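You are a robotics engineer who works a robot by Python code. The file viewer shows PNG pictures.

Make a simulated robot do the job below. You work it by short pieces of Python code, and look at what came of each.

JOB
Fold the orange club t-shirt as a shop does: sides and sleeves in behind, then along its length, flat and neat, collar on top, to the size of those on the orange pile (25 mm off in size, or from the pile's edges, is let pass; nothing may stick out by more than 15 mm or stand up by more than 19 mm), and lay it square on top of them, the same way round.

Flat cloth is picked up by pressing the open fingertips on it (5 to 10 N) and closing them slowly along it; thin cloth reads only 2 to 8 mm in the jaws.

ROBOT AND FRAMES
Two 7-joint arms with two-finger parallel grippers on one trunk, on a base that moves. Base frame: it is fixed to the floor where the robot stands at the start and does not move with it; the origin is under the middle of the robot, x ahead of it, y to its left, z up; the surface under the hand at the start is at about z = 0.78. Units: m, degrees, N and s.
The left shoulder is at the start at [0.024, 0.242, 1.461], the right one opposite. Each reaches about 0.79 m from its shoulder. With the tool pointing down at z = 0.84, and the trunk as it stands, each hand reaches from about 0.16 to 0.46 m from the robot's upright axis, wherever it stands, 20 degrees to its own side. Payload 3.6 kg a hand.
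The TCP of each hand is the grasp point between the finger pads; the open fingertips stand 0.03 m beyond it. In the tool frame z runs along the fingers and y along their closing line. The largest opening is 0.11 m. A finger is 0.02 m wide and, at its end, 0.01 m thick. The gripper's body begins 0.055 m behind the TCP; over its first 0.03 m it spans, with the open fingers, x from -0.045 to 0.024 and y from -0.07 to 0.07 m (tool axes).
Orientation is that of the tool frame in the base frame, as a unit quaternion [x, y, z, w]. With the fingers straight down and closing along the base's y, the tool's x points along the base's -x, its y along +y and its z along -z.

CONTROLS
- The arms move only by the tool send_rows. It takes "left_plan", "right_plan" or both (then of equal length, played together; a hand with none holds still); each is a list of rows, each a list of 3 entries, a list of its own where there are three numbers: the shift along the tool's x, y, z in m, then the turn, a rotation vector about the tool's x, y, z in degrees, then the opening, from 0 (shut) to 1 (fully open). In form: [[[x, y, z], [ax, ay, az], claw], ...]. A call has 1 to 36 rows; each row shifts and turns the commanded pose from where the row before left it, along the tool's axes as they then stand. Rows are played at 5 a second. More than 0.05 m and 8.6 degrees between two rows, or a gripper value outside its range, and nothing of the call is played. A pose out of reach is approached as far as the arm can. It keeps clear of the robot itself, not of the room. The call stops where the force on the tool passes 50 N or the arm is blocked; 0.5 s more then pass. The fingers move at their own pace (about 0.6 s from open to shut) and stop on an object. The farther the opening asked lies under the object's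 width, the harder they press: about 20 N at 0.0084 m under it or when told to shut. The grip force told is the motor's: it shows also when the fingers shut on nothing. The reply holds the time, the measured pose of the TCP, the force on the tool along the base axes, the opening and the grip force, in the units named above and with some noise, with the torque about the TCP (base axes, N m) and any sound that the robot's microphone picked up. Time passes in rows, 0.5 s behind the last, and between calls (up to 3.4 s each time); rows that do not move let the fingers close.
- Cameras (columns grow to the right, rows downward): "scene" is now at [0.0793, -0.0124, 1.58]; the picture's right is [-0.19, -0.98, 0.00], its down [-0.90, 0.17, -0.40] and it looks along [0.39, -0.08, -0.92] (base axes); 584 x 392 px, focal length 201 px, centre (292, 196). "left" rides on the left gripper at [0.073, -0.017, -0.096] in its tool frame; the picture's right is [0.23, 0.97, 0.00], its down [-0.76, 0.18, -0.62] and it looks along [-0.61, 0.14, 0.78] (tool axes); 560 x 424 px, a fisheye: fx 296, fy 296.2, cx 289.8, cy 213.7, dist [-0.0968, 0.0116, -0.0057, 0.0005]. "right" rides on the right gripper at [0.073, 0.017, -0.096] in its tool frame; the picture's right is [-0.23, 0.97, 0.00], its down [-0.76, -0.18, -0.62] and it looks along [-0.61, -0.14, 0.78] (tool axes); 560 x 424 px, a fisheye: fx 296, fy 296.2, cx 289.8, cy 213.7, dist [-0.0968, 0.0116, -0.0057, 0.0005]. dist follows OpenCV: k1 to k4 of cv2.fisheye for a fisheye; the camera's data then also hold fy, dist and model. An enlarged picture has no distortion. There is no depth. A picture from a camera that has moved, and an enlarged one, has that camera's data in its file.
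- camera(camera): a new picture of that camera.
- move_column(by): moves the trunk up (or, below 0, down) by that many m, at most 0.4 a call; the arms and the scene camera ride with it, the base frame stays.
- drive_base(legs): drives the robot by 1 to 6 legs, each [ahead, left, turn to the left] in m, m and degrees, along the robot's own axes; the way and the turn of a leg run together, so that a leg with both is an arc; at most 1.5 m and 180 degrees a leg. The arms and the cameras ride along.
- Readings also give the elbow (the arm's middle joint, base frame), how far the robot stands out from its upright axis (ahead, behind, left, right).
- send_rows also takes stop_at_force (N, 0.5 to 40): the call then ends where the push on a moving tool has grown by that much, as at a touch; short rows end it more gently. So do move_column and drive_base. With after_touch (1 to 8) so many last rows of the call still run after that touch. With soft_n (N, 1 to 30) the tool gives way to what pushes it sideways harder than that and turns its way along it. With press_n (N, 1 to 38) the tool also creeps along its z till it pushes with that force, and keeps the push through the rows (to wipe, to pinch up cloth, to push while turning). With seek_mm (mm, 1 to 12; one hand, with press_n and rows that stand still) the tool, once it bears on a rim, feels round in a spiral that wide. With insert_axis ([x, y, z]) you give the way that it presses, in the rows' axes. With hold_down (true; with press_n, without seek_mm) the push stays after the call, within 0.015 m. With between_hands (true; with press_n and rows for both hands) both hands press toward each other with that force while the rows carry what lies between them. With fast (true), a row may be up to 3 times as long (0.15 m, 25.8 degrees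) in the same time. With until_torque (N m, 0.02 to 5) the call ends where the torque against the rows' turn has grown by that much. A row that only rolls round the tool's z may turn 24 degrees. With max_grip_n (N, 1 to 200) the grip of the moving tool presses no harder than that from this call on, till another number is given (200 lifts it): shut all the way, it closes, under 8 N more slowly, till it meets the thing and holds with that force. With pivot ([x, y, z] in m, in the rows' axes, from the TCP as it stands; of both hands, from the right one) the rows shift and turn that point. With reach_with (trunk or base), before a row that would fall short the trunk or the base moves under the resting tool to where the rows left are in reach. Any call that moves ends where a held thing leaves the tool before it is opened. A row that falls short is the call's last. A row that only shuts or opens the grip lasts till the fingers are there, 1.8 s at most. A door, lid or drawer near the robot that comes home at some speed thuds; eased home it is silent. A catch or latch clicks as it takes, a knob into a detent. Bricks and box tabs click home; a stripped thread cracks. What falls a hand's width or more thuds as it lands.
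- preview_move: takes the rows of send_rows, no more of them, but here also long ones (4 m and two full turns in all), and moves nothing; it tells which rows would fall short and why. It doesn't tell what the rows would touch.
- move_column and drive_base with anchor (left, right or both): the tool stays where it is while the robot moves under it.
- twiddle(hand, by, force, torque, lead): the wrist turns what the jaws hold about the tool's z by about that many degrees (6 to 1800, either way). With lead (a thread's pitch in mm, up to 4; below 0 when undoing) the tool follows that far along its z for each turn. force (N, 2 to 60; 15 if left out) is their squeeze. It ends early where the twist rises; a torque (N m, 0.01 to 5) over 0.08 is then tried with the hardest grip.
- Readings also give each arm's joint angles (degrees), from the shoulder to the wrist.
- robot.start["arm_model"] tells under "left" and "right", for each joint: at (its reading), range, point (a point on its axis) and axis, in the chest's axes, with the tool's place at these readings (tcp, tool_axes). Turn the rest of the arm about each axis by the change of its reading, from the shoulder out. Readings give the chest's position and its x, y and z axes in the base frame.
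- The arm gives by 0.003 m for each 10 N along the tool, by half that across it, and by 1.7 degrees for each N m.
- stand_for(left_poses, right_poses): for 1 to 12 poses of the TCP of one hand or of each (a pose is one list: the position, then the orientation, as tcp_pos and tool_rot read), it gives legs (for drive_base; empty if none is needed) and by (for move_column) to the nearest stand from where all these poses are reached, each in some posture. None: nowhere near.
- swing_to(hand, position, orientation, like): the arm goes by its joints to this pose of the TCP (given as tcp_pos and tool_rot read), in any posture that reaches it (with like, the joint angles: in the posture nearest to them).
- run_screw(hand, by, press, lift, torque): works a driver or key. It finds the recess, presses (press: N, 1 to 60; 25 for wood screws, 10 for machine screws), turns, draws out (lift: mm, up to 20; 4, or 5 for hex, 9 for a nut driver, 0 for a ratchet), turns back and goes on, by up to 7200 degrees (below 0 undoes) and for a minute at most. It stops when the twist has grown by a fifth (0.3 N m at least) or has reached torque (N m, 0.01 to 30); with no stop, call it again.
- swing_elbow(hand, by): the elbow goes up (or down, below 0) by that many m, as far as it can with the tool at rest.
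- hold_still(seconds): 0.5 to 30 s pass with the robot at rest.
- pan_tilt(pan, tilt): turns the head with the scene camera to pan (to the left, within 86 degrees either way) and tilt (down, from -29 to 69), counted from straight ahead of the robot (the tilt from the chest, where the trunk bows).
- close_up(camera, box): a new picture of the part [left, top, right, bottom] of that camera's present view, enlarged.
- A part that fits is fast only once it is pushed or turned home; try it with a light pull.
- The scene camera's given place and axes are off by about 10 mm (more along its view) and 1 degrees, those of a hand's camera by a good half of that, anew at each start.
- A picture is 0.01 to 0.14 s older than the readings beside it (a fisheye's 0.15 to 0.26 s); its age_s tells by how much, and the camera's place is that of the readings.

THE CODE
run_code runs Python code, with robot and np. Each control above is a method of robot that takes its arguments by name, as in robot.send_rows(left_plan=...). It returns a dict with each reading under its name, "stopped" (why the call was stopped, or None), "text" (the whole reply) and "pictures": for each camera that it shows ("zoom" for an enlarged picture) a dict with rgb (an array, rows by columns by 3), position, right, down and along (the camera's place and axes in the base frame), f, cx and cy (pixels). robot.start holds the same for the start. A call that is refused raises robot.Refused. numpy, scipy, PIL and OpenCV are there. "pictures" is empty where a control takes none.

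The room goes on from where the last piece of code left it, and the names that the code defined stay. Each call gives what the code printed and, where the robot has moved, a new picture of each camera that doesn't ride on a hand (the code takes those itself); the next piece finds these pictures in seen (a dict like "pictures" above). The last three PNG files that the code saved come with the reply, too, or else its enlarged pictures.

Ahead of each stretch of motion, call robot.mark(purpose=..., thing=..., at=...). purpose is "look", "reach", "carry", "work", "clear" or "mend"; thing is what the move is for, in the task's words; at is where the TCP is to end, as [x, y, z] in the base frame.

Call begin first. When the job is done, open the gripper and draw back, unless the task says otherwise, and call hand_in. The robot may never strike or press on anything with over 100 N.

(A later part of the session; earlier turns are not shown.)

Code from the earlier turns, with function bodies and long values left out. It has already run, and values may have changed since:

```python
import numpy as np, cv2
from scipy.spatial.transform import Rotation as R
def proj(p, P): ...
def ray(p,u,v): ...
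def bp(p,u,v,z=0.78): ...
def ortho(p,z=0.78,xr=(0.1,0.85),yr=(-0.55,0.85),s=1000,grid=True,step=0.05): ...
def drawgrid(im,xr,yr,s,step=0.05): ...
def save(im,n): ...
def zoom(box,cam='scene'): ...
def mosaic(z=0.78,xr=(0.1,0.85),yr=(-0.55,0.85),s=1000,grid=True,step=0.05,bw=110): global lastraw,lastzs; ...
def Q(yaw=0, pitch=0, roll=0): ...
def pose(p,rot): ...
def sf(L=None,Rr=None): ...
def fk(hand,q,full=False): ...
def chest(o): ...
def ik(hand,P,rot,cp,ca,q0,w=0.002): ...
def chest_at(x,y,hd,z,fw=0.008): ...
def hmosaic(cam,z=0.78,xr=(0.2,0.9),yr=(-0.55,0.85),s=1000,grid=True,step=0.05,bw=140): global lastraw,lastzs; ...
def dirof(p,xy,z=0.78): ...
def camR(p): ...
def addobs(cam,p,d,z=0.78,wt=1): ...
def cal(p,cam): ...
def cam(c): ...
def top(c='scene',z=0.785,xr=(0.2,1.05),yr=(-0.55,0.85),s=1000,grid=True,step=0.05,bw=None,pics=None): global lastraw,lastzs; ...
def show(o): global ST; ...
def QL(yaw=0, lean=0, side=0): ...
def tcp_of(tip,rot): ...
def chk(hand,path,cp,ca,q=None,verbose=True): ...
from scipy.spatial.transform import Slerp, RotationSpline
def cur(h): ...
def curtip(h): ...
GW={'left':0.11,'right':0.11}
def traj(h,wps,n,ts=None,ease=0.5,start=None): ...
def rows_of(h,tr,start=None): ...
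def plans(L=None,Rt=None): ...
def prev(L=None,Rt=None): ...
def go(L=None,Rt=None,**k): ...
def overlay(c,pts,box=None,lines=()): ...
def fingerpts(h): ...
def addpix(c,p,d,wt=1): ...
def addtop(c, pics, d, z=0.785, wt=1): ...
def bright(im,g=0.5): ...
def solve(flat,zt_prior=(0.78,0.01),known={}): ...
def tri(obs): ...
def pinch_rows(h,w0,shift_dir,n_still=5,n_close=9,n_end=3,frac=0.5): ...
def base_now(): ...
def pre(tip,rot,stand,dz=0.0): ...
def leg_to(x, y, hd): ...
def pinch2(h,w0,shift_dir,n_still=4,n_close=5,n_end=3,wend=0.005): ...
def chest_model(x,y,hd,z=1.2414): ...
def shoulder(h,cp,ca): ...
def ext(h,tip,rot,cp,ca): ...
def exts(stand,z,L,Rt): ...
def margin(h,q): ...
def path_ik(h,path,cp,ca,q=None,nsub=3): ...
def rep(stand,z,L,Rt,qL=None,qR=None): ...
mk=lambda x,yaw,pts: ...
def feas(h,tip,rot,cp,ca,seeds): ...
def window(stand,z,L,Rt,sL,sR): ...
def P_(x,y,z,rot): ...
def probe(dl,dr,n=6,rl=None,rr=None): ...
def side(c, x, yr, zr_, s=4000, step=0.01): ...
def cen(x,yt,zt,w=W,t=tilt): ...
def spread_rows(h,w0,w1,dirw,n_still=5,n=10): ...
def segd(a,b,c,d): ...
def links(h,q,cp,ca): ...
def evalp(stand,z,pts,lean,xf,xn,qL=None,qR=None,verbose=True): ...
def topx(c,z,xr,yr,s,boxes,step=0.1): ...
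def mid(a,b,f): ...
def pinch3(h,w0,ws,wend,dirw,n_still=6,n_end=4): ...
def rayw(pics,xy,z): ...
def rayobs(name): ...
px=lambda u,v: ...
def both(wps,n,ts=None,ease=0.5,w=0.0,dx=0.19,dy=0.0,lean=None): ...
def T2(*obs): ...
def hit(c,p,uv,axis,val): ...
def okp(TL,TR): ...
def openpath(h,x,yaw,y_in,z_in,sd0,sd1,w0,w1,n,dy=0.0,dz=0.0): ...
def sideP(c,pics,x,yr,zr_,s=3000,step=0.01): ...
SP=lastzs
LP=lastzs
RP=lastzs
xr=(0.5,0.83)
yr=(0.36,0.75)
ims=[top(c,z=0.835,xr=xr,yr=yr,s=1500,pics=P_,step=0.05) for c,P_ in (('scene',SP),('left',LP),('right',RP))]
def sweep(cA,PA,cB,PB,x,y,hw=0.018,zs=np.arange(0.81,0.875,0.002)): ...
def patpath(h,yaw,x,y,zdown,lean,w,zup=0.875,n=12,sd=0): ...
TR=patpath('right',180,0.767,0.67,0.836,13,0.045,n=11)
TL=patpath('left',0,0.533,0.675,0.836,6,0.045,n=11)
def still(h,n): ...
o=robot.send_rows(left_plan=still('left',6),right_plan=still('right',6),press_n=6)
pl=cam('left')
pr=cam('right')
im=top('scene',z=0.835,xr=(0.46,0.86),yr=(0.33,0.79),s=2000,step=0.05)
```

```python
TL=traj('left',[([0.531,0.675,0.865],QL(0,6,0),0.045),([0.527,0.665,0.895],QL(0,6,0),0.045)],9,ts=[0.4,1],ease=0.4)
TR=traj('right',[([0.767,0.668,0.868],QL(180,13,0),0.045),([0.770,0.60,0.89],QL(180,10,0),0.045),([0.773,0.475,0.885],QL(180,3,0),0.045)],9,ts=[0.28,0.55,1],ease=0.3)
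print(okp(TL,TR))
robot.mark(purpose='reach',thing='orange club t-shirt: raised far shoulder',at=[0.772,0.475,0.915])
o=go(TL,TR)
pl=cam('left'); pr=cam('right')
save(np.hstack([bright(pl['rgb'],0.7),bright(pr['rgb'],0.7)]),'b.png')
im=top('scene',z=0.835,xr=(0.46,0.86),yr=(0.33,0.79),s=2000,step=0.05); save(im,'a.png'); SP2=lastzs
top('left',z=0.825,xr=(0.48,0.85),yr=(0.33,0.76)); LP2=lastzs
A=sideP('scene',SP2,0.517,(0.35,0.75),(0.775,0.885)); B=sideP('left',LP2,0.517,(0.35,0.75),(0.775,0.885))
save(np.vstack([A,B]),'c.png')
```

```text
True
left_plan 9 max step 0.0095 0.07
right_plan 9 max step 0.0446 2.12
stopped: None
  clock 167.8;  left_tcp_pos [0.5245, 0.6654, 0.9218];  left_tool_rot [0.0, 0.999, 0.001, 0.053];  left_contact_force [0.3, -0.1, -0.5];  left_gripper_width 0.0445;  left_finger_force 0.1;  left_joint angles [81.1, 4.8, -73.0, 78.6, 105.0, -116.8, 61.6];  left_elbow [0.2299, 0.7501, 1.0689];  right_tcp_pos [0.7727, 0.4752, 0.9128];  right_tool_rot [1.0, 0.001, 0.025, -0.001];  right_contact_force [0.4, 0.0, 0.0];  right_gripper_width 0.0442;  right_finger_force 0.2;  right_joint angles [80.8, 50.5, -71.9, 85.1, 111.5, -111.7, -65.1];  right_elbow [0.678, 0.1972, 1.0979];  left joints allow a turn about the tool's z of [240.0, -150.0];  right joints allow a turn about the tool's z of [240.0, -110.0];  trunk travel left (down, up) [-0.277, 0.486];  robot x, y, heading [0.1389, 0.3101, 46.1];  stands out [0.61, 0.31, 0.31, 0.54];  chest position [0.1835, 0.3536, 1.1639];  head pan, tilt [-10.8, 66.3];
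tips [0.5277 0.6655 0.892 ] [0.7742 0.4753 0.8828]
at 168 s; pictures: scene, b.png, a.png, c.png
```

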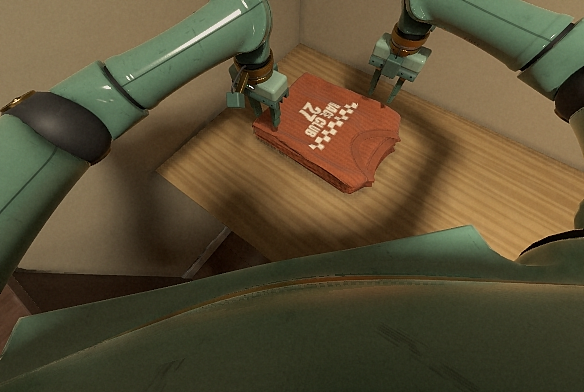

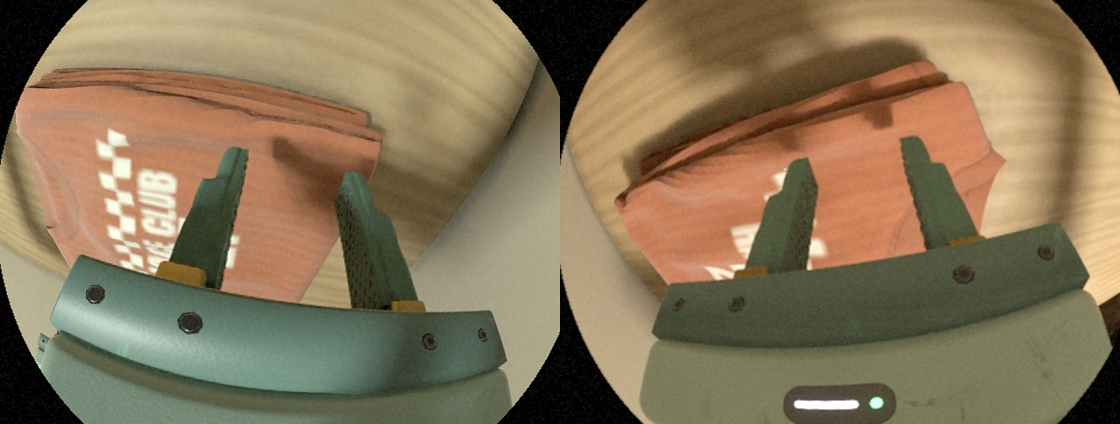

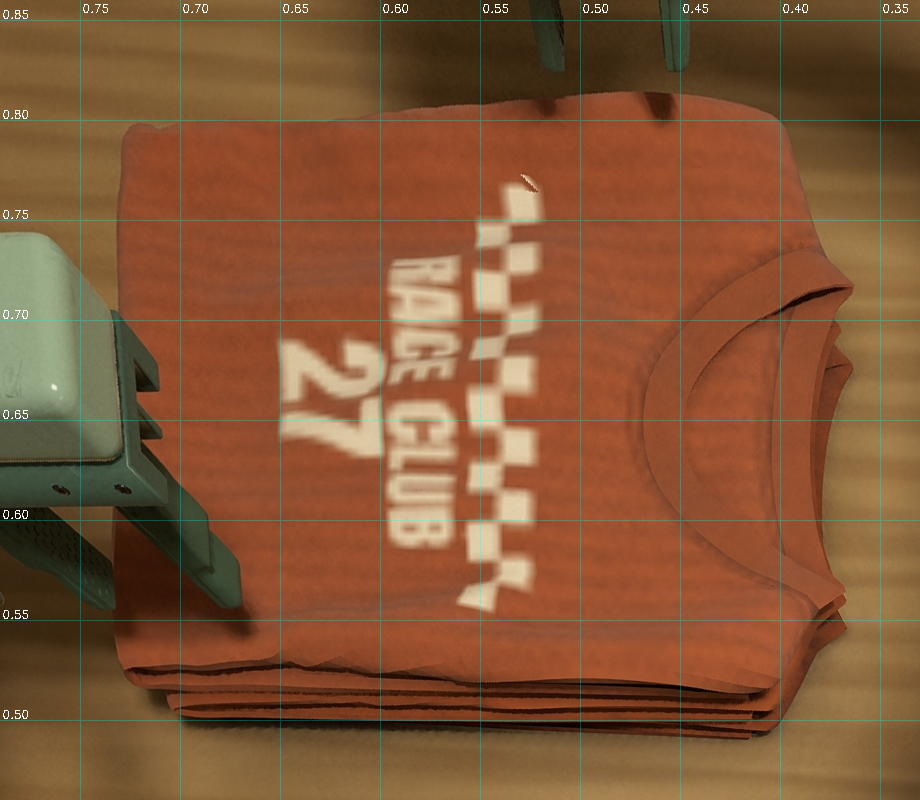

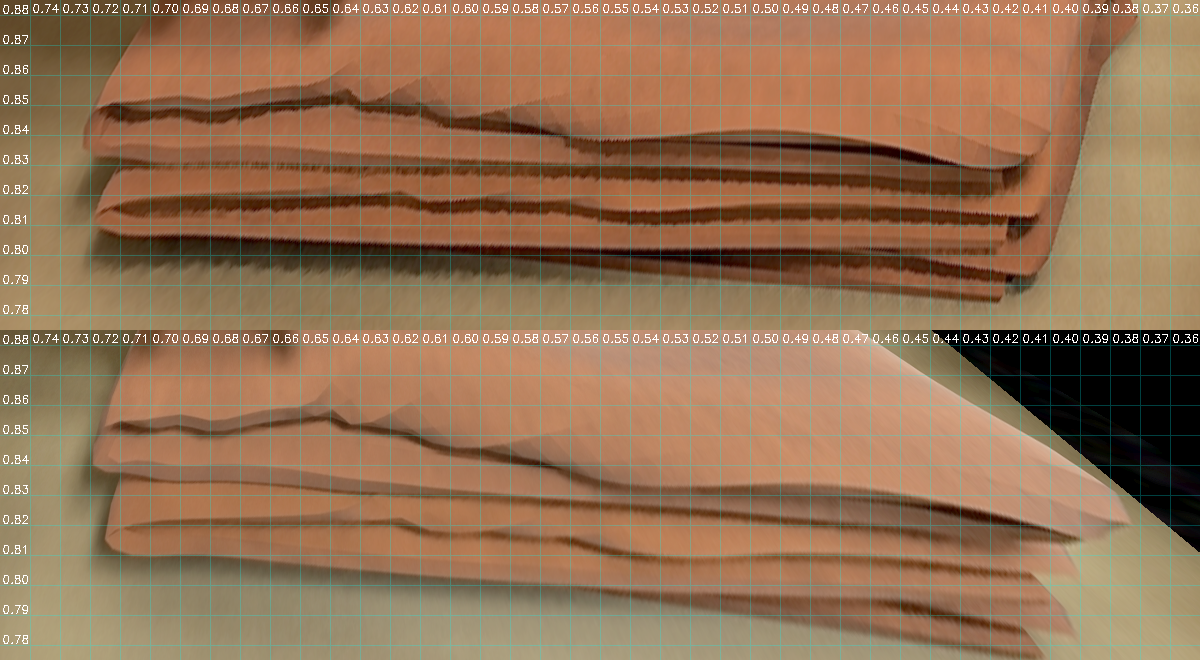

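```python
top('right',z=0.83,xr=(0.6,0.85),yr=(0.33,0.76)); RP2=lastzs
za=zoom([290,30,450,190],'right'); save(bright(za['rgb'],0.7),'a.png')
A=top('right',z=0.835,xr=(0.68,0.84),yr=(0.34,0.76),s=2800,step=0.02,pics=RP2)
B=top('scene',z=0.835,xr=(0.68,0.84),yr=(0.34,0.76),s=2800,step=0.02,pics=SP2)
save(np.vstack([bright(A,0.7),bright(B,0.6)]),'b.png')
print(cal(za,'right')['position'])
```

```text
[0.83348079 0.46440304 1.01438361]
at 168 s; pictures: a.png, b.png
```

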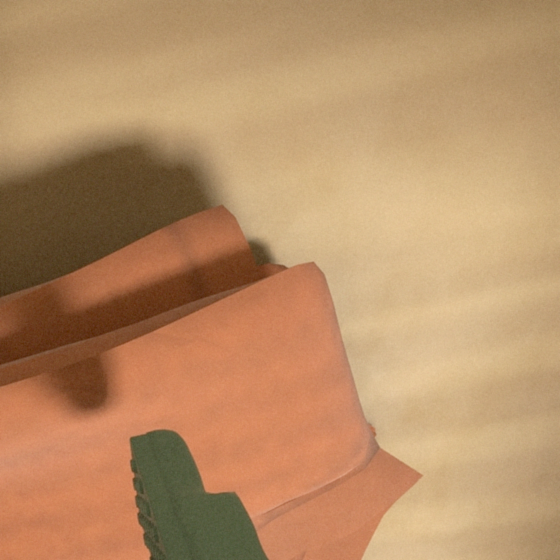

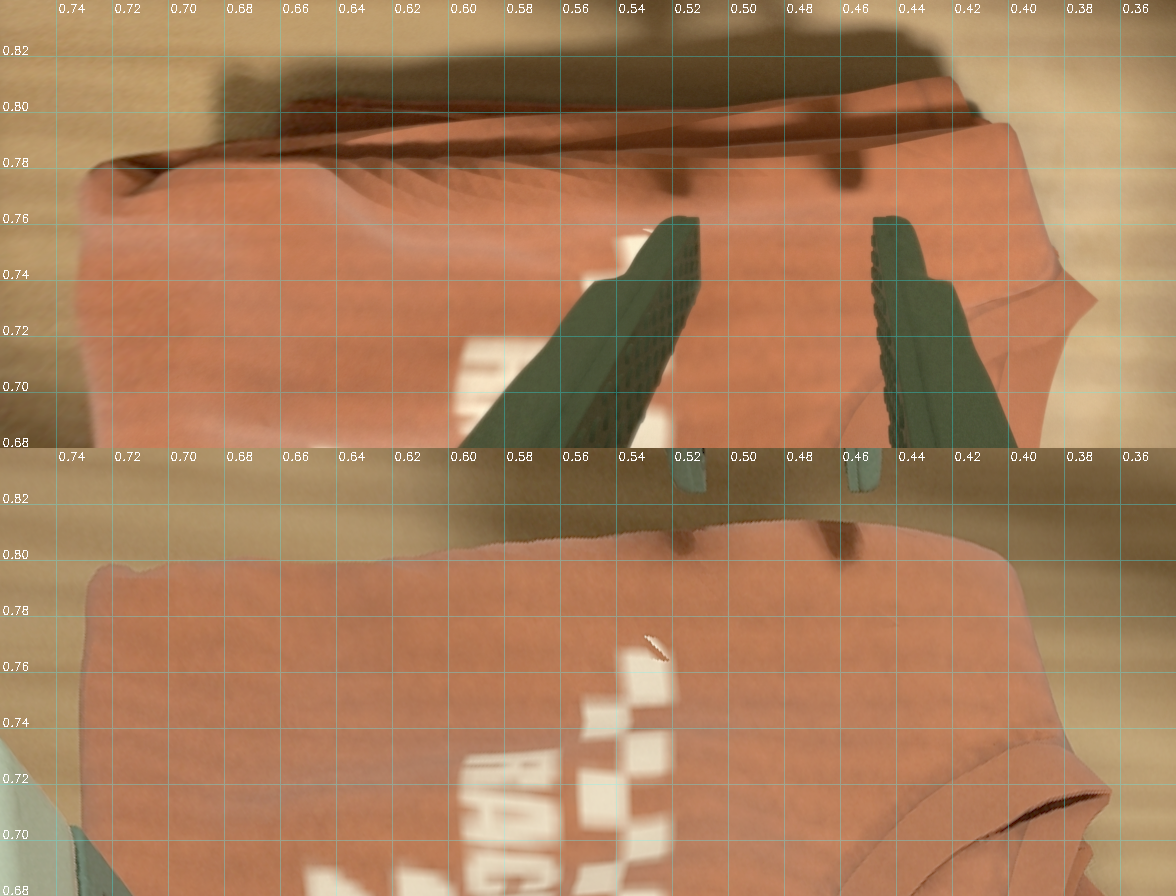

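```python
zl_=zoom([10,50,110,150],'left'); zs_n=zoom([325,165,385,205],'scene'); zs_f=zoom([365,95,425,165],'scene')
save(bright(zl_['rgb'],0.8),'a.png'); save(bright(zs_n['rgb'],0.55),'b.png'); save(bright(zs_f['rgb'],0.55),'c.png')
print(cal(zl_,'left')['position'])
```

```text
[0.44613678 0.6471459  1.0005442 ]
at 168 s; pictures: a.png, b.png, c.png
```

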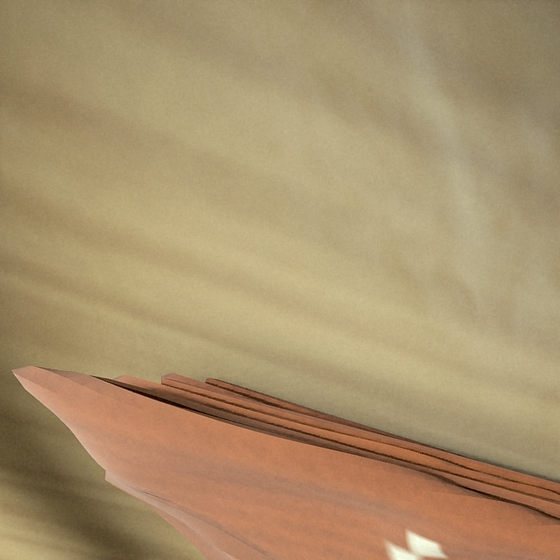

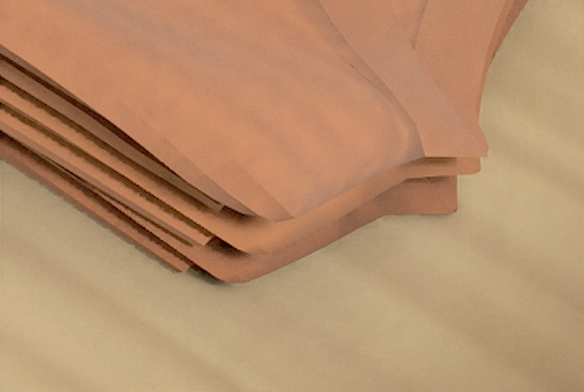

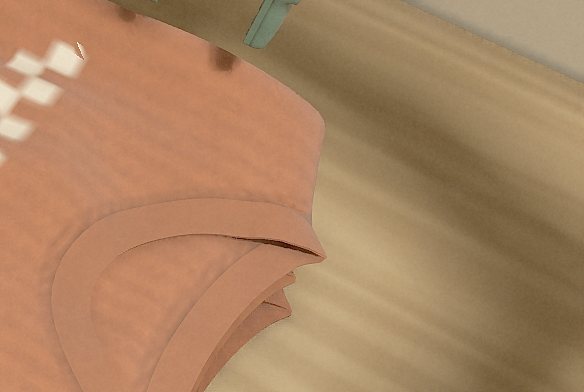

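```python
print('far neck',T2(('right',za,(422,474)),('scene',zs_f,(326,259))))
print('far shoulder',T2(('right',za,(320,268)),('scene',zs_f,(323,120))))
print('shadow',T2(('right',za,(90,408)),('scene',zs_f,(223,70))))
print('near shoulder',T2(('left',zl_,(13,371)),('scene',zs_n,(290,218))))
print('near neck',T2(('left',zl_,(105,478)),('scene',zs_n,(487,156))))
print('pile top shoulder',T2(('left',zl_,(120,376)),('scene',zs_n,(252,253))))
print('my hem near?',T2(('left',zl_,(120,376)),('scene',zs_n,(220,210))), T2(('left',zl_,(95,376)),('scene',zs_n,(220,210))))
print('pile top hem',T2(('left',zl_,(165,375)),('scene',zs_n,(206,245))))
print('pile bottom hem',T2(('left',zl_,(207,379)),('scene',zs_n,(185,272))))
for nm,uv in [('hem corner',(222,205)),('hem 2',(165,228)),('hem3',(0,295)),('pile shoulder',(272,264)),('edge',(150,322)),('edge0',(0,365))]:
    print(nm,[hit('right',za,uv,2,z) for z in (0.805,0.82,0.835,0.85)])
```

```text
far neck (array([0.7273, 0.362 , 0.8243]), [0.4, 0.4])
far shoulder (array([0.795 , 0.3995, 0.8381]), [0.1, 0.1])
shadow (array([0.779 , 0.4566, 0.8522]), [1.7, 1.7])
near shoulder (array([0.5125, 0.4005, 0.8455]), [1.1, 1.1])
near neck (array([0.5676, 0.3667, 0.8272]), [2.1, 2.1])
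pile top shoulder (array([0.515 , 0.4034, 0.8162]), [1.2, 1.2])
my hem near? (array([0.5129, 0.4163, 0.827 ]), [3.0, 3.0]) (array([0.511 , 0.4159, 0.8339]), [1.1, 1.1])
pile top hem (array([0.5133, 0.4146, 0.808 ]), [2.3, 2.3])
pile bottom hem (array([0.5145, 0.4154, 0.7898]), [0.8, 0.8])
hem corner [array([0.8092, 0.4133, 0.805 ]), array([0.811, 0.417, 0.82 ]), array([0.8127, 0.4207, 0.835 ]), array([0.8145, 0.4243, 0.85  ])]
hem 2 [array([0.8073, 0.4288, 0.805 ]), array([0.8092, 0.4313, 0.82  ]), array([0.811 , 0.4339, 0.835 ]), array([0.8129, 0.4364, 0.85  ])]
hem3 [array([0.8011, 0.4767, 0.805 ]), array([0.8034, 0.4758, 0.82  ]), array([0.8057, 0.4749, 0.835 ]), array([0.808, 0.474, 0.85 ])]
pile shoulder [array([0.7918, 0.4004, 0.805 ]), array([0.7948, 0.405 , 0.82  ]), array([0.7977, 0.4095, 0.835 ]), array([0.8007, 0.4141, 0.85  ])]
edge [array([0.7842, 0.4354, 0.805 ]), array([0.7877, 0.4374, 0.82  ]), array([0.7912, 0.4395, 0.835 ]), array([0.7948, 0.4416, 0.85  ])]
edge0 [array([0.7821, 0.4812, 0.805 ]), array([0.7858, 0.48  , 0.82  ]), array([0.7895, 0.4788, 0.835 ]), array([0.7931, 0.4776, 0.85  ])]
at 168 s; pictures: none, as the robot has not moved
```

```python
q0=QL(180,0,0)
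TR=traj('right',[([0.815,0.452,0.878],q0,0.03),([0.832,0.439,0.845],q0,0.016),([0.831,0.438,0.812],q0,0.016),([0.824,0.438,0.804],q0,0.016)],10,ts=[0.3,0.55,0.82,1],ease=0.4)
print(okp(None,TR))
robot.mark(purpose='reach',thing='orange club t-shirt: hem corner that sticks out',at=[0.824,0.438,0.834])
o=go(None,TR)
pr=cam('right'); za=zoom([230,60,430,260],'right')
save(bright(pr['rgb'],0.7),'a.png'); save(bright(za['rgb'],0.7),'b.png')
```

```text
True
right_plan 10 max step 0.0246 0.96
stopped: None
  clock 170.3;  left_tcp_pos [0.5246, 0.665, 0.9219];  left_tool_rot [0.0, 0.999, 0.001, 0.053];  left_contact_force [0.2, 0.1, -0.5];  left_gripper_width 0.0445;  left_finger_force 0.0;  left_joint angles [81.1, 4.8, -72.9, 78.6, 105.0, -116.8, 61.5];  left_elbow [0.231, 0.75, 1.069];  right_tcp_pos [0.8239, 0.4371, 0.8334];  right_tool_rot [1.0, 0.001, -0.001, 0.002];  right_contact_force [0.3, 0.2, 0.1];  right_gripper_width 0.0163;  right_finger_force 0.1;  right_joint angles [71.6, 49.0, -67.9, 68.4, 104.3, -100.9, -85.9];  right_elbow [0.6691, 0.196, 1.065];  right joints allow a turn about the tool's z of [260.0, -80.0];  trunk travel left (down, up) [-0.277, 0.486];  robot x, y, heading [0.1389, 0.31, 46.1];  stands out [0.62, 0.31, 0.31, 0.53];  chest position [0.1835, 0.3533, 1.164];  head pan, tilt [-10.8, 66.3];
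tips [0.5278 0.6651 0.8921] [0.8238 0.437  0.8034]
at 170 s; pictures: scene, a.png, b.png
```

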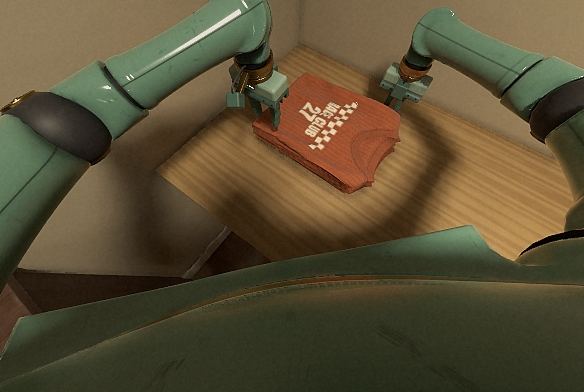

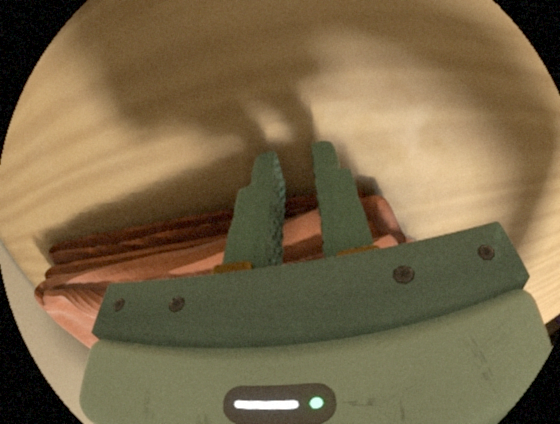

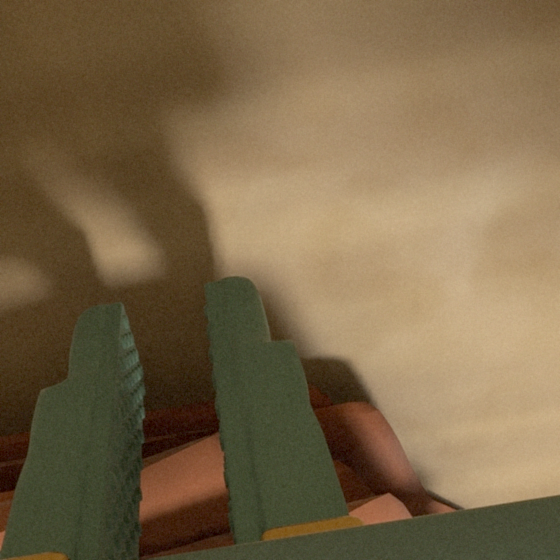

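```python
print(cal(za,'right')['position'])
for nm,uv in [('hem edge',(215,434)),('hem edge',(147,462)),('pile top shoulder',(365,402)),('pile bottom',(312,386)),('pile edge',(180,408)),('my shoulder',(390,493))]:
    print(nm,[hit('right',za,uv,2,z) for z in (0.79,0.805,0.82,0.835)])
top('right',z=0.82,xr=(0.7,0.85),yr=(0.33,0.76)); RP3=lastzs
A=sideP('right',RP3,0.793,(0.35,0.75),(0.775,0.865)); save(A,'a.png')
```

```text
[0.8897611  0.4268088  0.93154144]
hem edge [array([0.7823, 0.4333, 0.79  ]), array([0.7937, 0.4326, 0.805 ]), array([0.805 , 0.4319, 0.82  ]), array([0.8164, 0.4312, 0.835 ])]
hem edge [array([0.777 , 0.4533, 0.79  ]), array([0.789 , 0.4505, 0.805 ]), array([0.8009, 0.4477, 0.82  ]), array([0.8129, 0.4449, 0.835 ])]
pile top shoulder [array([0.7835, 0.3935, 0.79  ]), array([0.7948, 0.3971, 0.805 ]), array([0.806 , 0.4006, 0.82  ]), array([0.8173, 0.4041, 0.835 ])]
pile bottom [array([0.7917, 0.4066, 0.79  ]), array([0.8021, 0.4087, 0.805 ]), array([0.8124, 0.4109, 0.82  ]), array([0.8228, 0.413 , 0.835 ])]
pile edge [array([0.7927, 0.4407, 0.79  ]), array([0.803 , 0.4393, 0.805 ]), array([0.8133, 0.4378, 0.82  ]), array([0.8236, 0.4363, 0.835 ])]
my shoulder [array([0.7494, 0.3875, 0.79  ]), array([0.7643, 0.3916, 0.805 ]), array([0.7792, 0.3958, 0.82  ]), array([0.794, 0.4  , 0.835])]
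at 170 s; pictures: a.png
```

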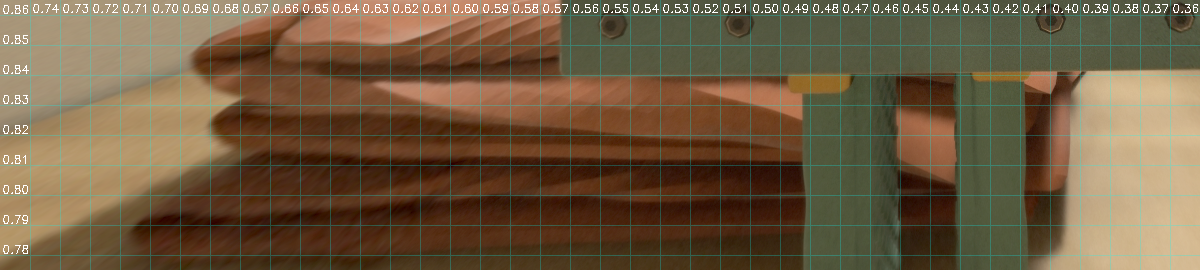

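```python
TR=traj('right',[([0.803,0.437,0.8035],q0,0.016)],7,ease=0.3)
robot.mark(purpose='work',thing='orange club t-shirt: tuck the hem corner in',at=[0.803,0.437,0.8335])
o=go(None,TR,stop_at_force=3)
pr=cam('right'); save(bright(pr['rgb'],0.7),'b.png')
im=top('scene',z=0.835,xr=(0.46,0.86),yr=(0.33,0.79),s=2000,step=0.05); save(im,'a.png'); SP3=lastzs
top('right',z=0.82,xr=(0.7,0.85),yr=(0.33,0.76)); RP4=lastzs
A=sideP('right',RP4,0.793,(0.35,0.60),(0.775,0.865),s=4500); save(A,'c.png')
```

```text
right_plan 7 max step 0.0039 0.05
stopped: None
  clock 172.3;  left_tcp_pos [0.5247, 0.665, 0.9218];  left_tool_rot [0.0, 0.999, 0.001, 0.053];  left_contact_force [0.2, 0.1, -0.4];  left_gripper_width 0.0445;  left_finger_force 0.1;  left_joint angles [81.1, 4.8, -72.9, 78.6, 105.0, -116.8, 61.5];  left_elbow [0.231, 0.75, 1.069];  right_tcp_pos [0.8028, 0.4377, 0.834];  right_tool_rot [1.0, -0.002, 0.001, 0.003];  right_contact_force [1.6, -0.6, 0.0];  right_gripper_width 0.0156;  right_finger_force 0.2;  right_joint angles [70.7, 51.1, -68.6, 75.3, 104.3, -101.0, -80.5];  right_elbow [0.669, 0.184, 1.0649];  right joints allow a turn about the tool's z of [260.0, -90.0];  trunk travel left (down, up) [-0.277, 0.486];  robot x, y, heading [0.1389, 0.31, 46.1];  stands out [0.61, 0.31, 0.31, 0.54];  chest position [0.1836, 0.3533, 1.164];  head pan, tilt [-10.8, 66.3];
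tips [0.5279 0.6651 0.892 ] [0.8029 0.4375 0.804 ]
at 172 s; pictures: scene, b.png, a.png, c.png
```

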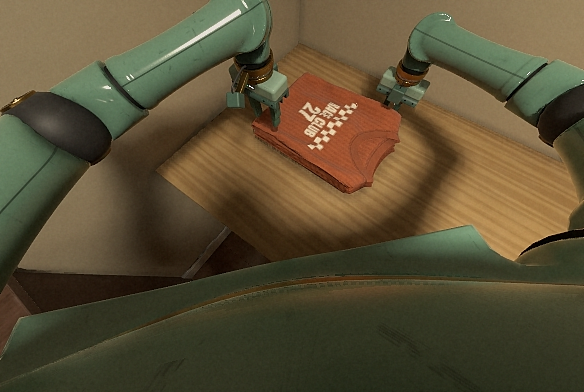

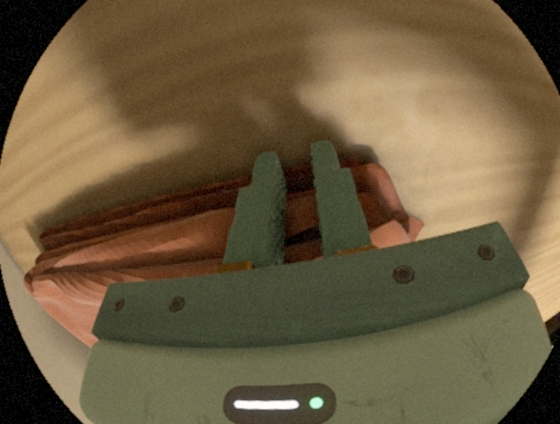

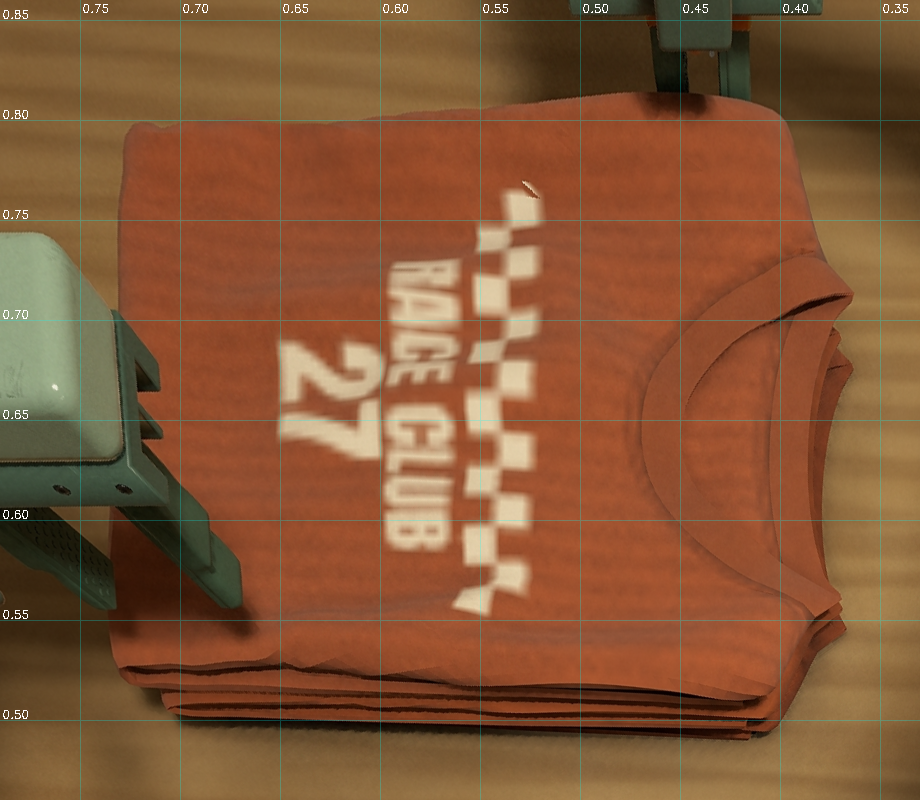

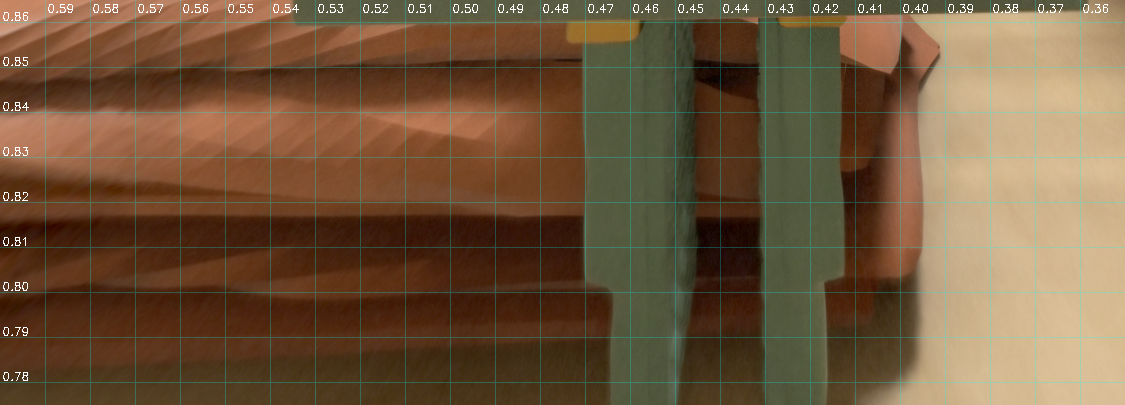

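```python
TR=traj('right',[([0.822,0.437,0.81],q0,0.016),([0.826,0.44,0.85],q0,0.025),([0.805,0.452,0.883],q0,0.04),([0.778,0.46,0.885],QL(180,0,0),0.045)],10,ts=[0.3,0.55,0.8,1],ease=0.4)
robot.mark(purpose='reach',thing='orange club t-shirt: raised far shoulder',at=[0.778,0.46,0.915])
o=go(None,TR)
im=top('scene',z=0.835,xr=(0.46,0.86),yr=(0.33,0.79),s=2000,step=0.05); save(im,'a.png'); SP4=lastzs
top('right',z=0.83,xr=(0.6,0.85),yr=(0.33,0.76)); RP5=lastzs
A=top('right',z=0.835,xr=(0.68,0.84),yr=(0.34,0.76),s=2800,step=0.02,pics=RP5)
B=top('scene',z=0.835,xr=(0.68,0.84),yr=(0.34,0.76),s=2800,step=0.02,pics=SP4)
save(np.vstack([bright(A,0.7),bright(B,0.6)]),'b.png')
za=zoom([270,20,430,180],'right'); save(bright(za['rgb'],0.7),'c.png'); print(cal(za,'right')['position'])
```

```text
right_plan 10 max step 0.0258 0.14
stopped: None
  clock 174.8;  left_tcp_pos [0.5246, 0.665, 0.9219];  left_tool_rot [0.0, 0.999, 0.001, 0.053];  left_contact_force [0.0, 0.0, -0.5];  left_gripper_width 0.0445;  left_finger_force 0.1;  left_joint angles [81.1, 4.8, -72.9, 78.6, 105.0, -116.8, 61.5];  left_elbow [0.231, 0.75, 1.069];  right_tcp_pos [0.7779, 0.4589, 0.9145];  right_tool_rot [1.0, 0.001, -0.001, -0.003];  right_contact_force [0.3, 0.4, -0.1];  right_gripper_width 0.0445;  right_finger_force 0.1;  right_joint angles [79.2, 52.5, -69.2, 84.2, 114.7, -113.2, -67.5];  right_elbow [0.6769, 0.1861, 1.097];  right joints allow a turn about the tool's z of [250.0, -110.0];  trunk travel left (down, up) [-0.277, 0.486];  robot x, y, heading [0.1389, 0.31, 46.1];  stands out [0.61, 0.31, 0.31, 0.54];  chest position [0.1835, 0.3533, 1.164];  head pan, tilt [-10.8, 66.3];
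tips [0.5278 0.6651 0.8921] [0.7778 0.4591 0.8845]
[0.84386589 0.44759359 1.01251646]
at 175 s; pictures: scene, a.png, b.png, c.png
```

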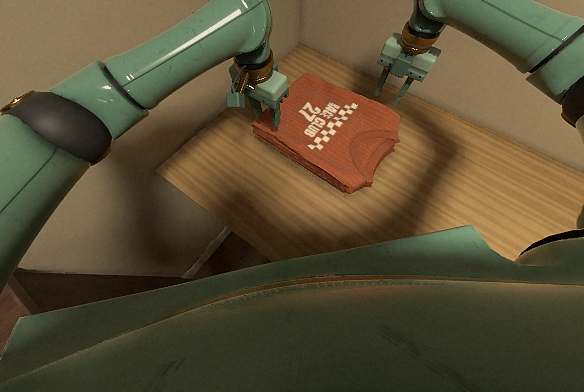

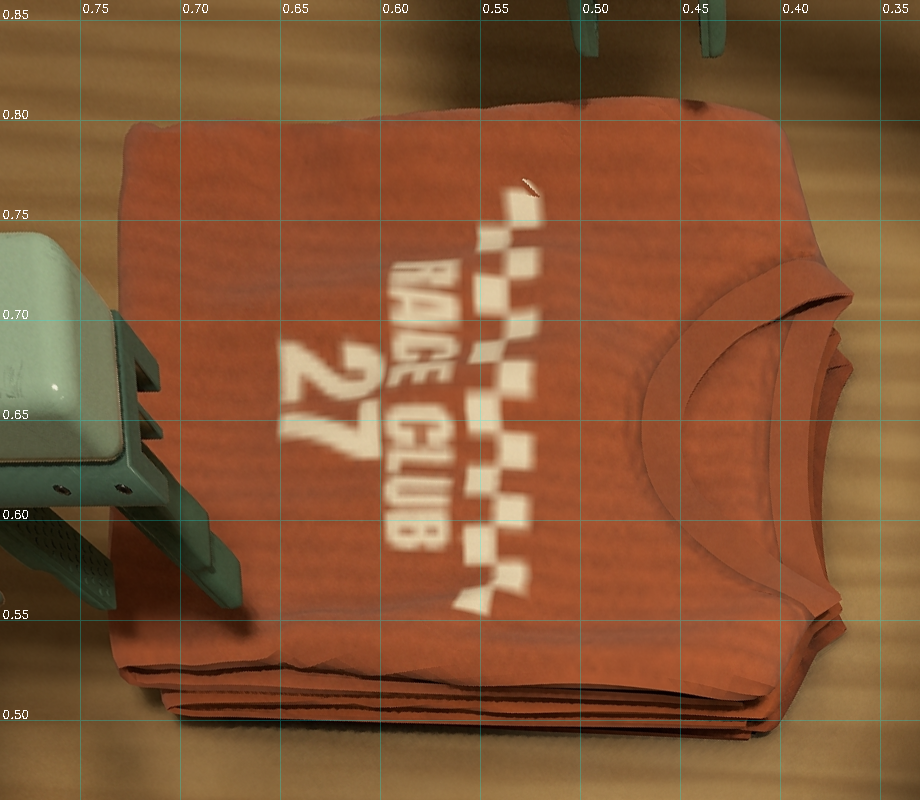

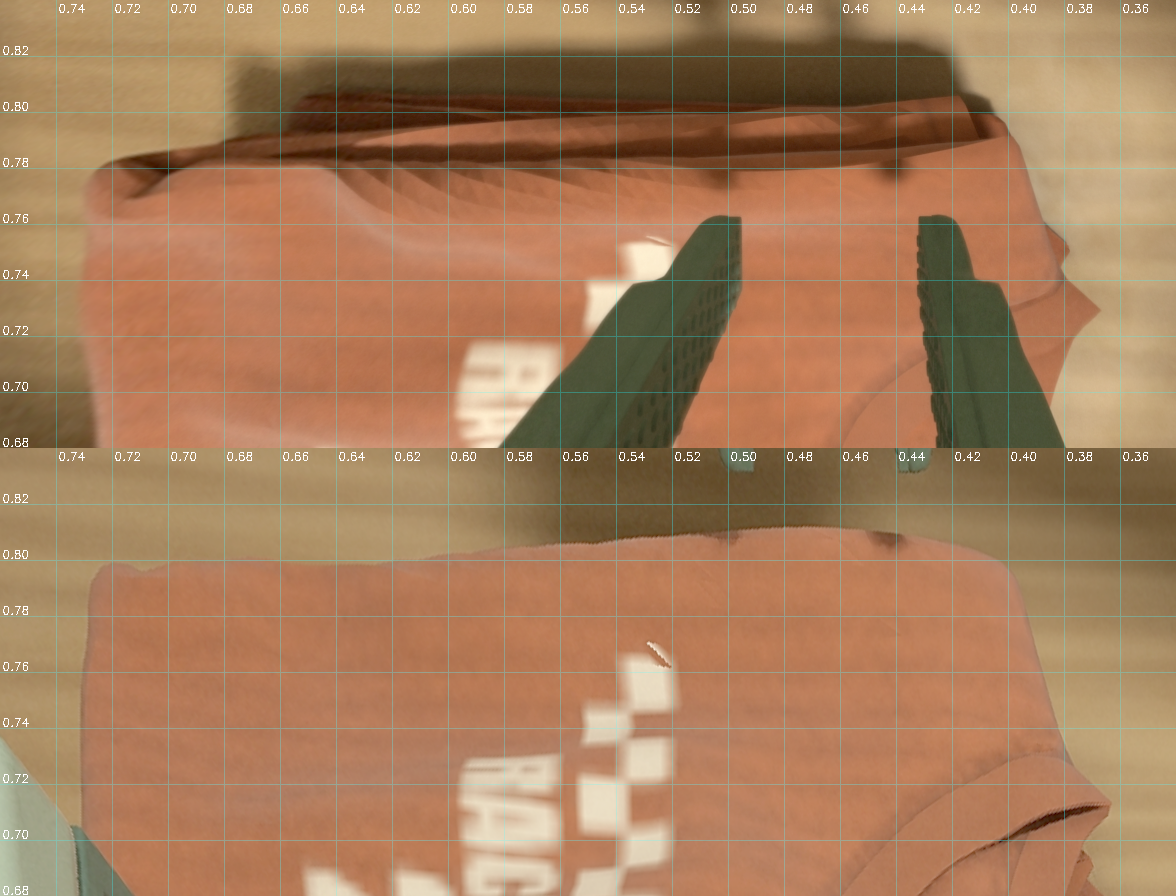

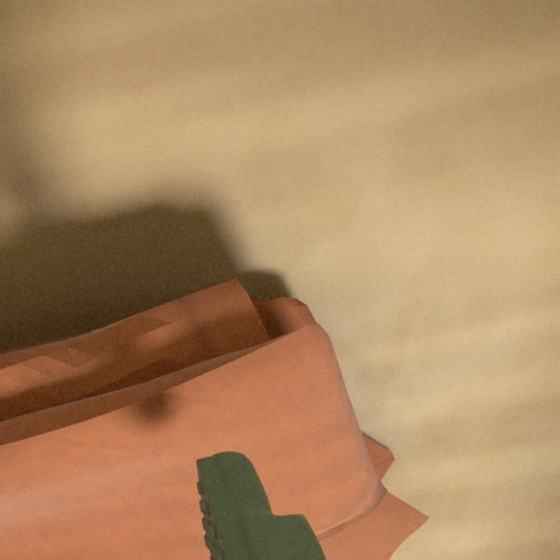

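```python
TL=traj('left',[([0.529,0.51,0.882],QL(0,3,0),0.04),([0.529,0.49,0.862],QL(0,3,0),0.04),([0.529,0.49,0.840],QL(0,3,0),0.04)],11,ts=[0.55,0.75,1],ease=0.4)
TR=traj('right',[([0.773,0.475,0.875],q0,0.04),([0.773,0.476,0.861],q0,0.04),([0.773,0.476,0.840],q0,0.04)],11,ts=[0.55,0.75,1],ease=0.4)
print(okp(TL,TR))
robot.mark(purpose='work',thing='orange club t-shirt: press the side edges flat',at=[0.773,0.476,0.865])
o=go(TL,TR)
o=robot.send_rows(left_plan=still('left',7),right_plan=still('right',7),press_n=7); show(o); print(curtip('left'),curtip('right'))
pl=cam('left'); pr=cam('right')
save(np.hstack([bright(pl['rgb'],0.7),bright(pr['rgb'],0.7)]),'b.png')
im=top('scene',z=0.835,xr=(0.46,0.86),yr=(0.33,0.79),s=2000,step=0.05); save(im,'a.png')
```

```text
True
left_plan 11 max step 0.0308 0.68
right_plan 11 max step 0.0085 0.08
stopped: None
  clock 177.3;  left_tcp_pos [0.5266, 0.4904, 0.8711];  left_tool_rot [0.003, 1.0, -0.002, 0.024];  left_contact_force [0.4, -0.4, 0.3];  left_gripper_width 0.0385;  left_finger_force 0.2;  left_joint angles [76.6, -13.4, -84.2, 76.8, 101.1, -113.7, 78.7];  left_elbow [0.2841, 0.6629, 1.0472];  right_tcp_pos [0.7732, 0.4765, 0.8701];  right_tool_rot [1.0, 0.001, -0.001, 0.001];  right_contact_force [0.5, -0.1, 0.8];  right_gripper_width 0.0385;  right_finger_force 0.0;  right_joint angles [75.0, 47.9, -69.3, 79.6, 108.3, -108.1, -70.4];  right_elbow [0.6722, 0.206, 1.075];  left joints allow a turn about the tool's z of [250.0, -110.0];  right joints allow a turn about the tool's z of [250.0, -100.0];  trunk travel left (down, up) [-0.277, 0.486];  robot x, y, heading [0.1389, 0.31, 46.1];  stands out [0.62, 0.31, 0.31, 0.53];  chest position [0.1833, 0.3533, 1.1641];  head pan, tilt [-10.8, 66.3];
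tips [0.528  0.4903 0.8411] [0.7731 0.4764 0.8401]
stopped: None
  clock 179.2;  left_tcp_pos [0.5266, 0.4894, 0.8631];  left_tool_rot [0.003, 1.0, -0.002, 0.025];  left_contact_force [-0.3, 0.4, 4.9];  left_mean force [-0.11, -0.03, 2.35];  left_gripper_width 0.0385;  left_finger_force 0.0;  left_joint angles [75.6, -13.6, -84.6, 76.0, 99.7, -112.7, 77.8];  left_elbow [0.2831, 0.66, 1.043];  right_tcp_pos [0.7729, 0.4766, 0.8631];  right_tool_rot [1.0, 0.0, 0.001, 0.001];  right_contact_force [0.6, -0.6, 5.5];  right_mean force [0.55, -0.12, 3.13];  right_gripper_width 0.0387;  right_finger_force 0.1;  right_joint angles [74.2, 47.6, -69.2, 79.2, 107.1, -106.9, -71.1];  right_elbow [0.6712, 0.206, 1.071];  left joints allow a turn about the tool's z of [250.0, -100.0];  right joints allow a turn about the tool's z of [250.0, -100.0];  trunk travel left (down, up) [-0.277, 0.486];  robot x, y, heading [0.1389, 0.3101, 46.1];  stands out [0.62, 0.31, 0.31, 0.53];  chest position [0.1825, 0.3528, 1.1642];  head pan, tilt [-10.8, 66.3];
[0.52809868 0.48927558 0.83313772] [0.77296    0.47654    0.83310012]
at 179 s; pictures: scene, b.png, a.png
```

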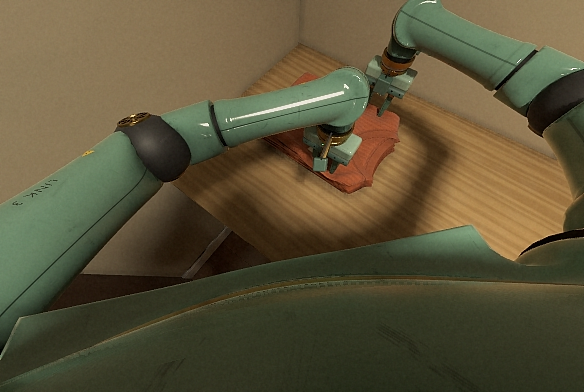

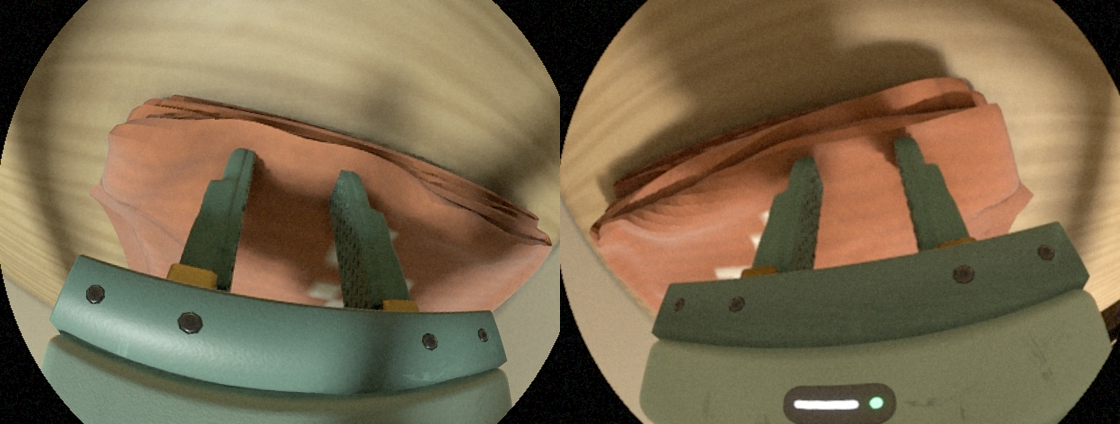

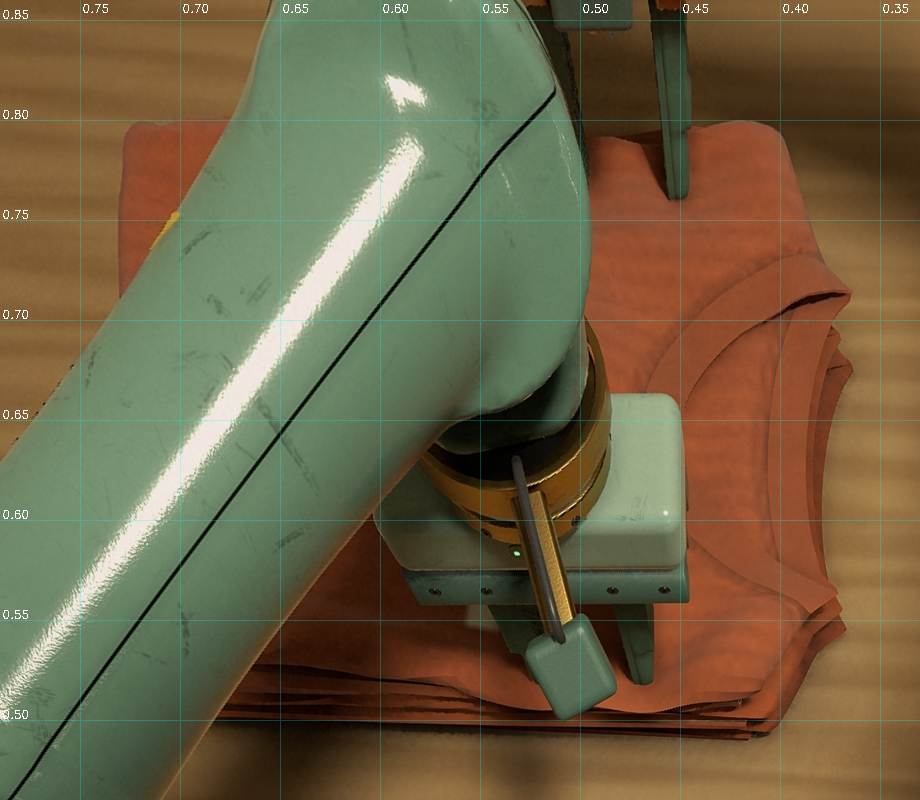

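```python
TL=traj('left',[([0.528,0.491,0.87],QL(0,3,0),0.04),([0.50,0.56,0.915],QL(0,5,0),0.06),([0.46,0.66,0.93],QL(0,8,0),0.08)],10,ts=[0.3,0.6,1],ease=0.4)
TR=traj('right',[([0.773,0.476,0.868],q0,0.04),([0.776,0.47,0.888],q0,0.045),([0.779,0.462,0.895],q0,0.05)],10,ts=[0.3,0.6,1],ease=0.4)
print(okp(TL,TR))
robot.mark(purpose='clear',thing='orange club t-shirt',at=[0.456,0.66,0.96])
o=go(TL,TR)
im=top('scene',z=0.835,xr=(0.46,0.86),yr=(0.33,0.79),s=2000,step=0.05); save(im,'a.png'); SP5=lastzs
top('right',z=0.83,xr=(0.6,0.85),yr=(0.33,0.76)); RP6=lastzs
A=top('right',z=0.835,xr=(0.68,0.84),yr=(0.34,0.76),s=2800,step=0.02,pics=RP6)
B=top('scene',z=0.835,xr=(0.68,0.84),yr=(0.34,0.76),s=2800,step=0.02,pics=SP5)
save(np.vstack([bright(A,0.7),bright(B,0.6)]),'b.png')
top('left',z=0.825,xr=(0.48,0.85),yr=(0.33,0.76)); LP5=lastzs
A=sideP('scene',SP5,0.512,(0.35,0.75),(0.775,0.885)); B=sideP('left',LP5,0.512,(0.35,0.75),(0.775,0.885))
save(np.vstack([A,B]),'c.png')
print(cal(RP6[0],'right')['position'],cal(LP5[0],'left')['position'])
```

```text
True
left_plan 10 max step 0.0449 0.95
right_plan 10 max step 0.011 0.05
stopped: None
  clock 181.7;  left_tcp_pos [0.4561, 0.66, 0.9587];  left_tool_rot [0.0, 0.998, 0.003, 0.069];  left_contact_force [0.4, -0.2, -1.0];  left_gripper_width 0.0798;  left_finger_force 0.0;  left_joint angles [83.8, 17.1, -73.6, 101.4, 113.4, -120.5, 74.6];  left_elbow [0.1811, 0.7939, 1.084];  right_tcp_pos [0.7792, 0.4617, 0.9221];  right_tool_rot [1.0, 0.001, 0.0, 0.001];  right_contact_force [0.2, 0.1, 0.1];  right_gripper_width 0.0496;  right_finger_force 0.1;  right_joint angles [80.3, 51.8, -69.1, 83.5, 115.8, -115.3, -66.5];  right_elbow [0.6779, 0.1901, 1.099];  left joints allow a turn about the tool's z of [260.0, -110.0];  right joints allow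 a turn about the tool's z of [250.0, -110.0];  trunk travel left (down, up) [-0.277, 0.486];  robot x, y, heading [0.1389, 0.31, 46.1];  stands out [0.61, 0.31, 0.37, 0.54];  chest position [0.1835, 0.3534, 1.1638];  head pan, tilt [-10.8, 66.3];
tips [0.4602 0.6602 0.929 ] [0.7792 0.4616 0.8921]
[0.8450625  0.45100663 1.02035466] [0.37488914 0.64126058 1.0344823 ]
at 182 s; pictures: scene, a.png, b.png, c.png
```

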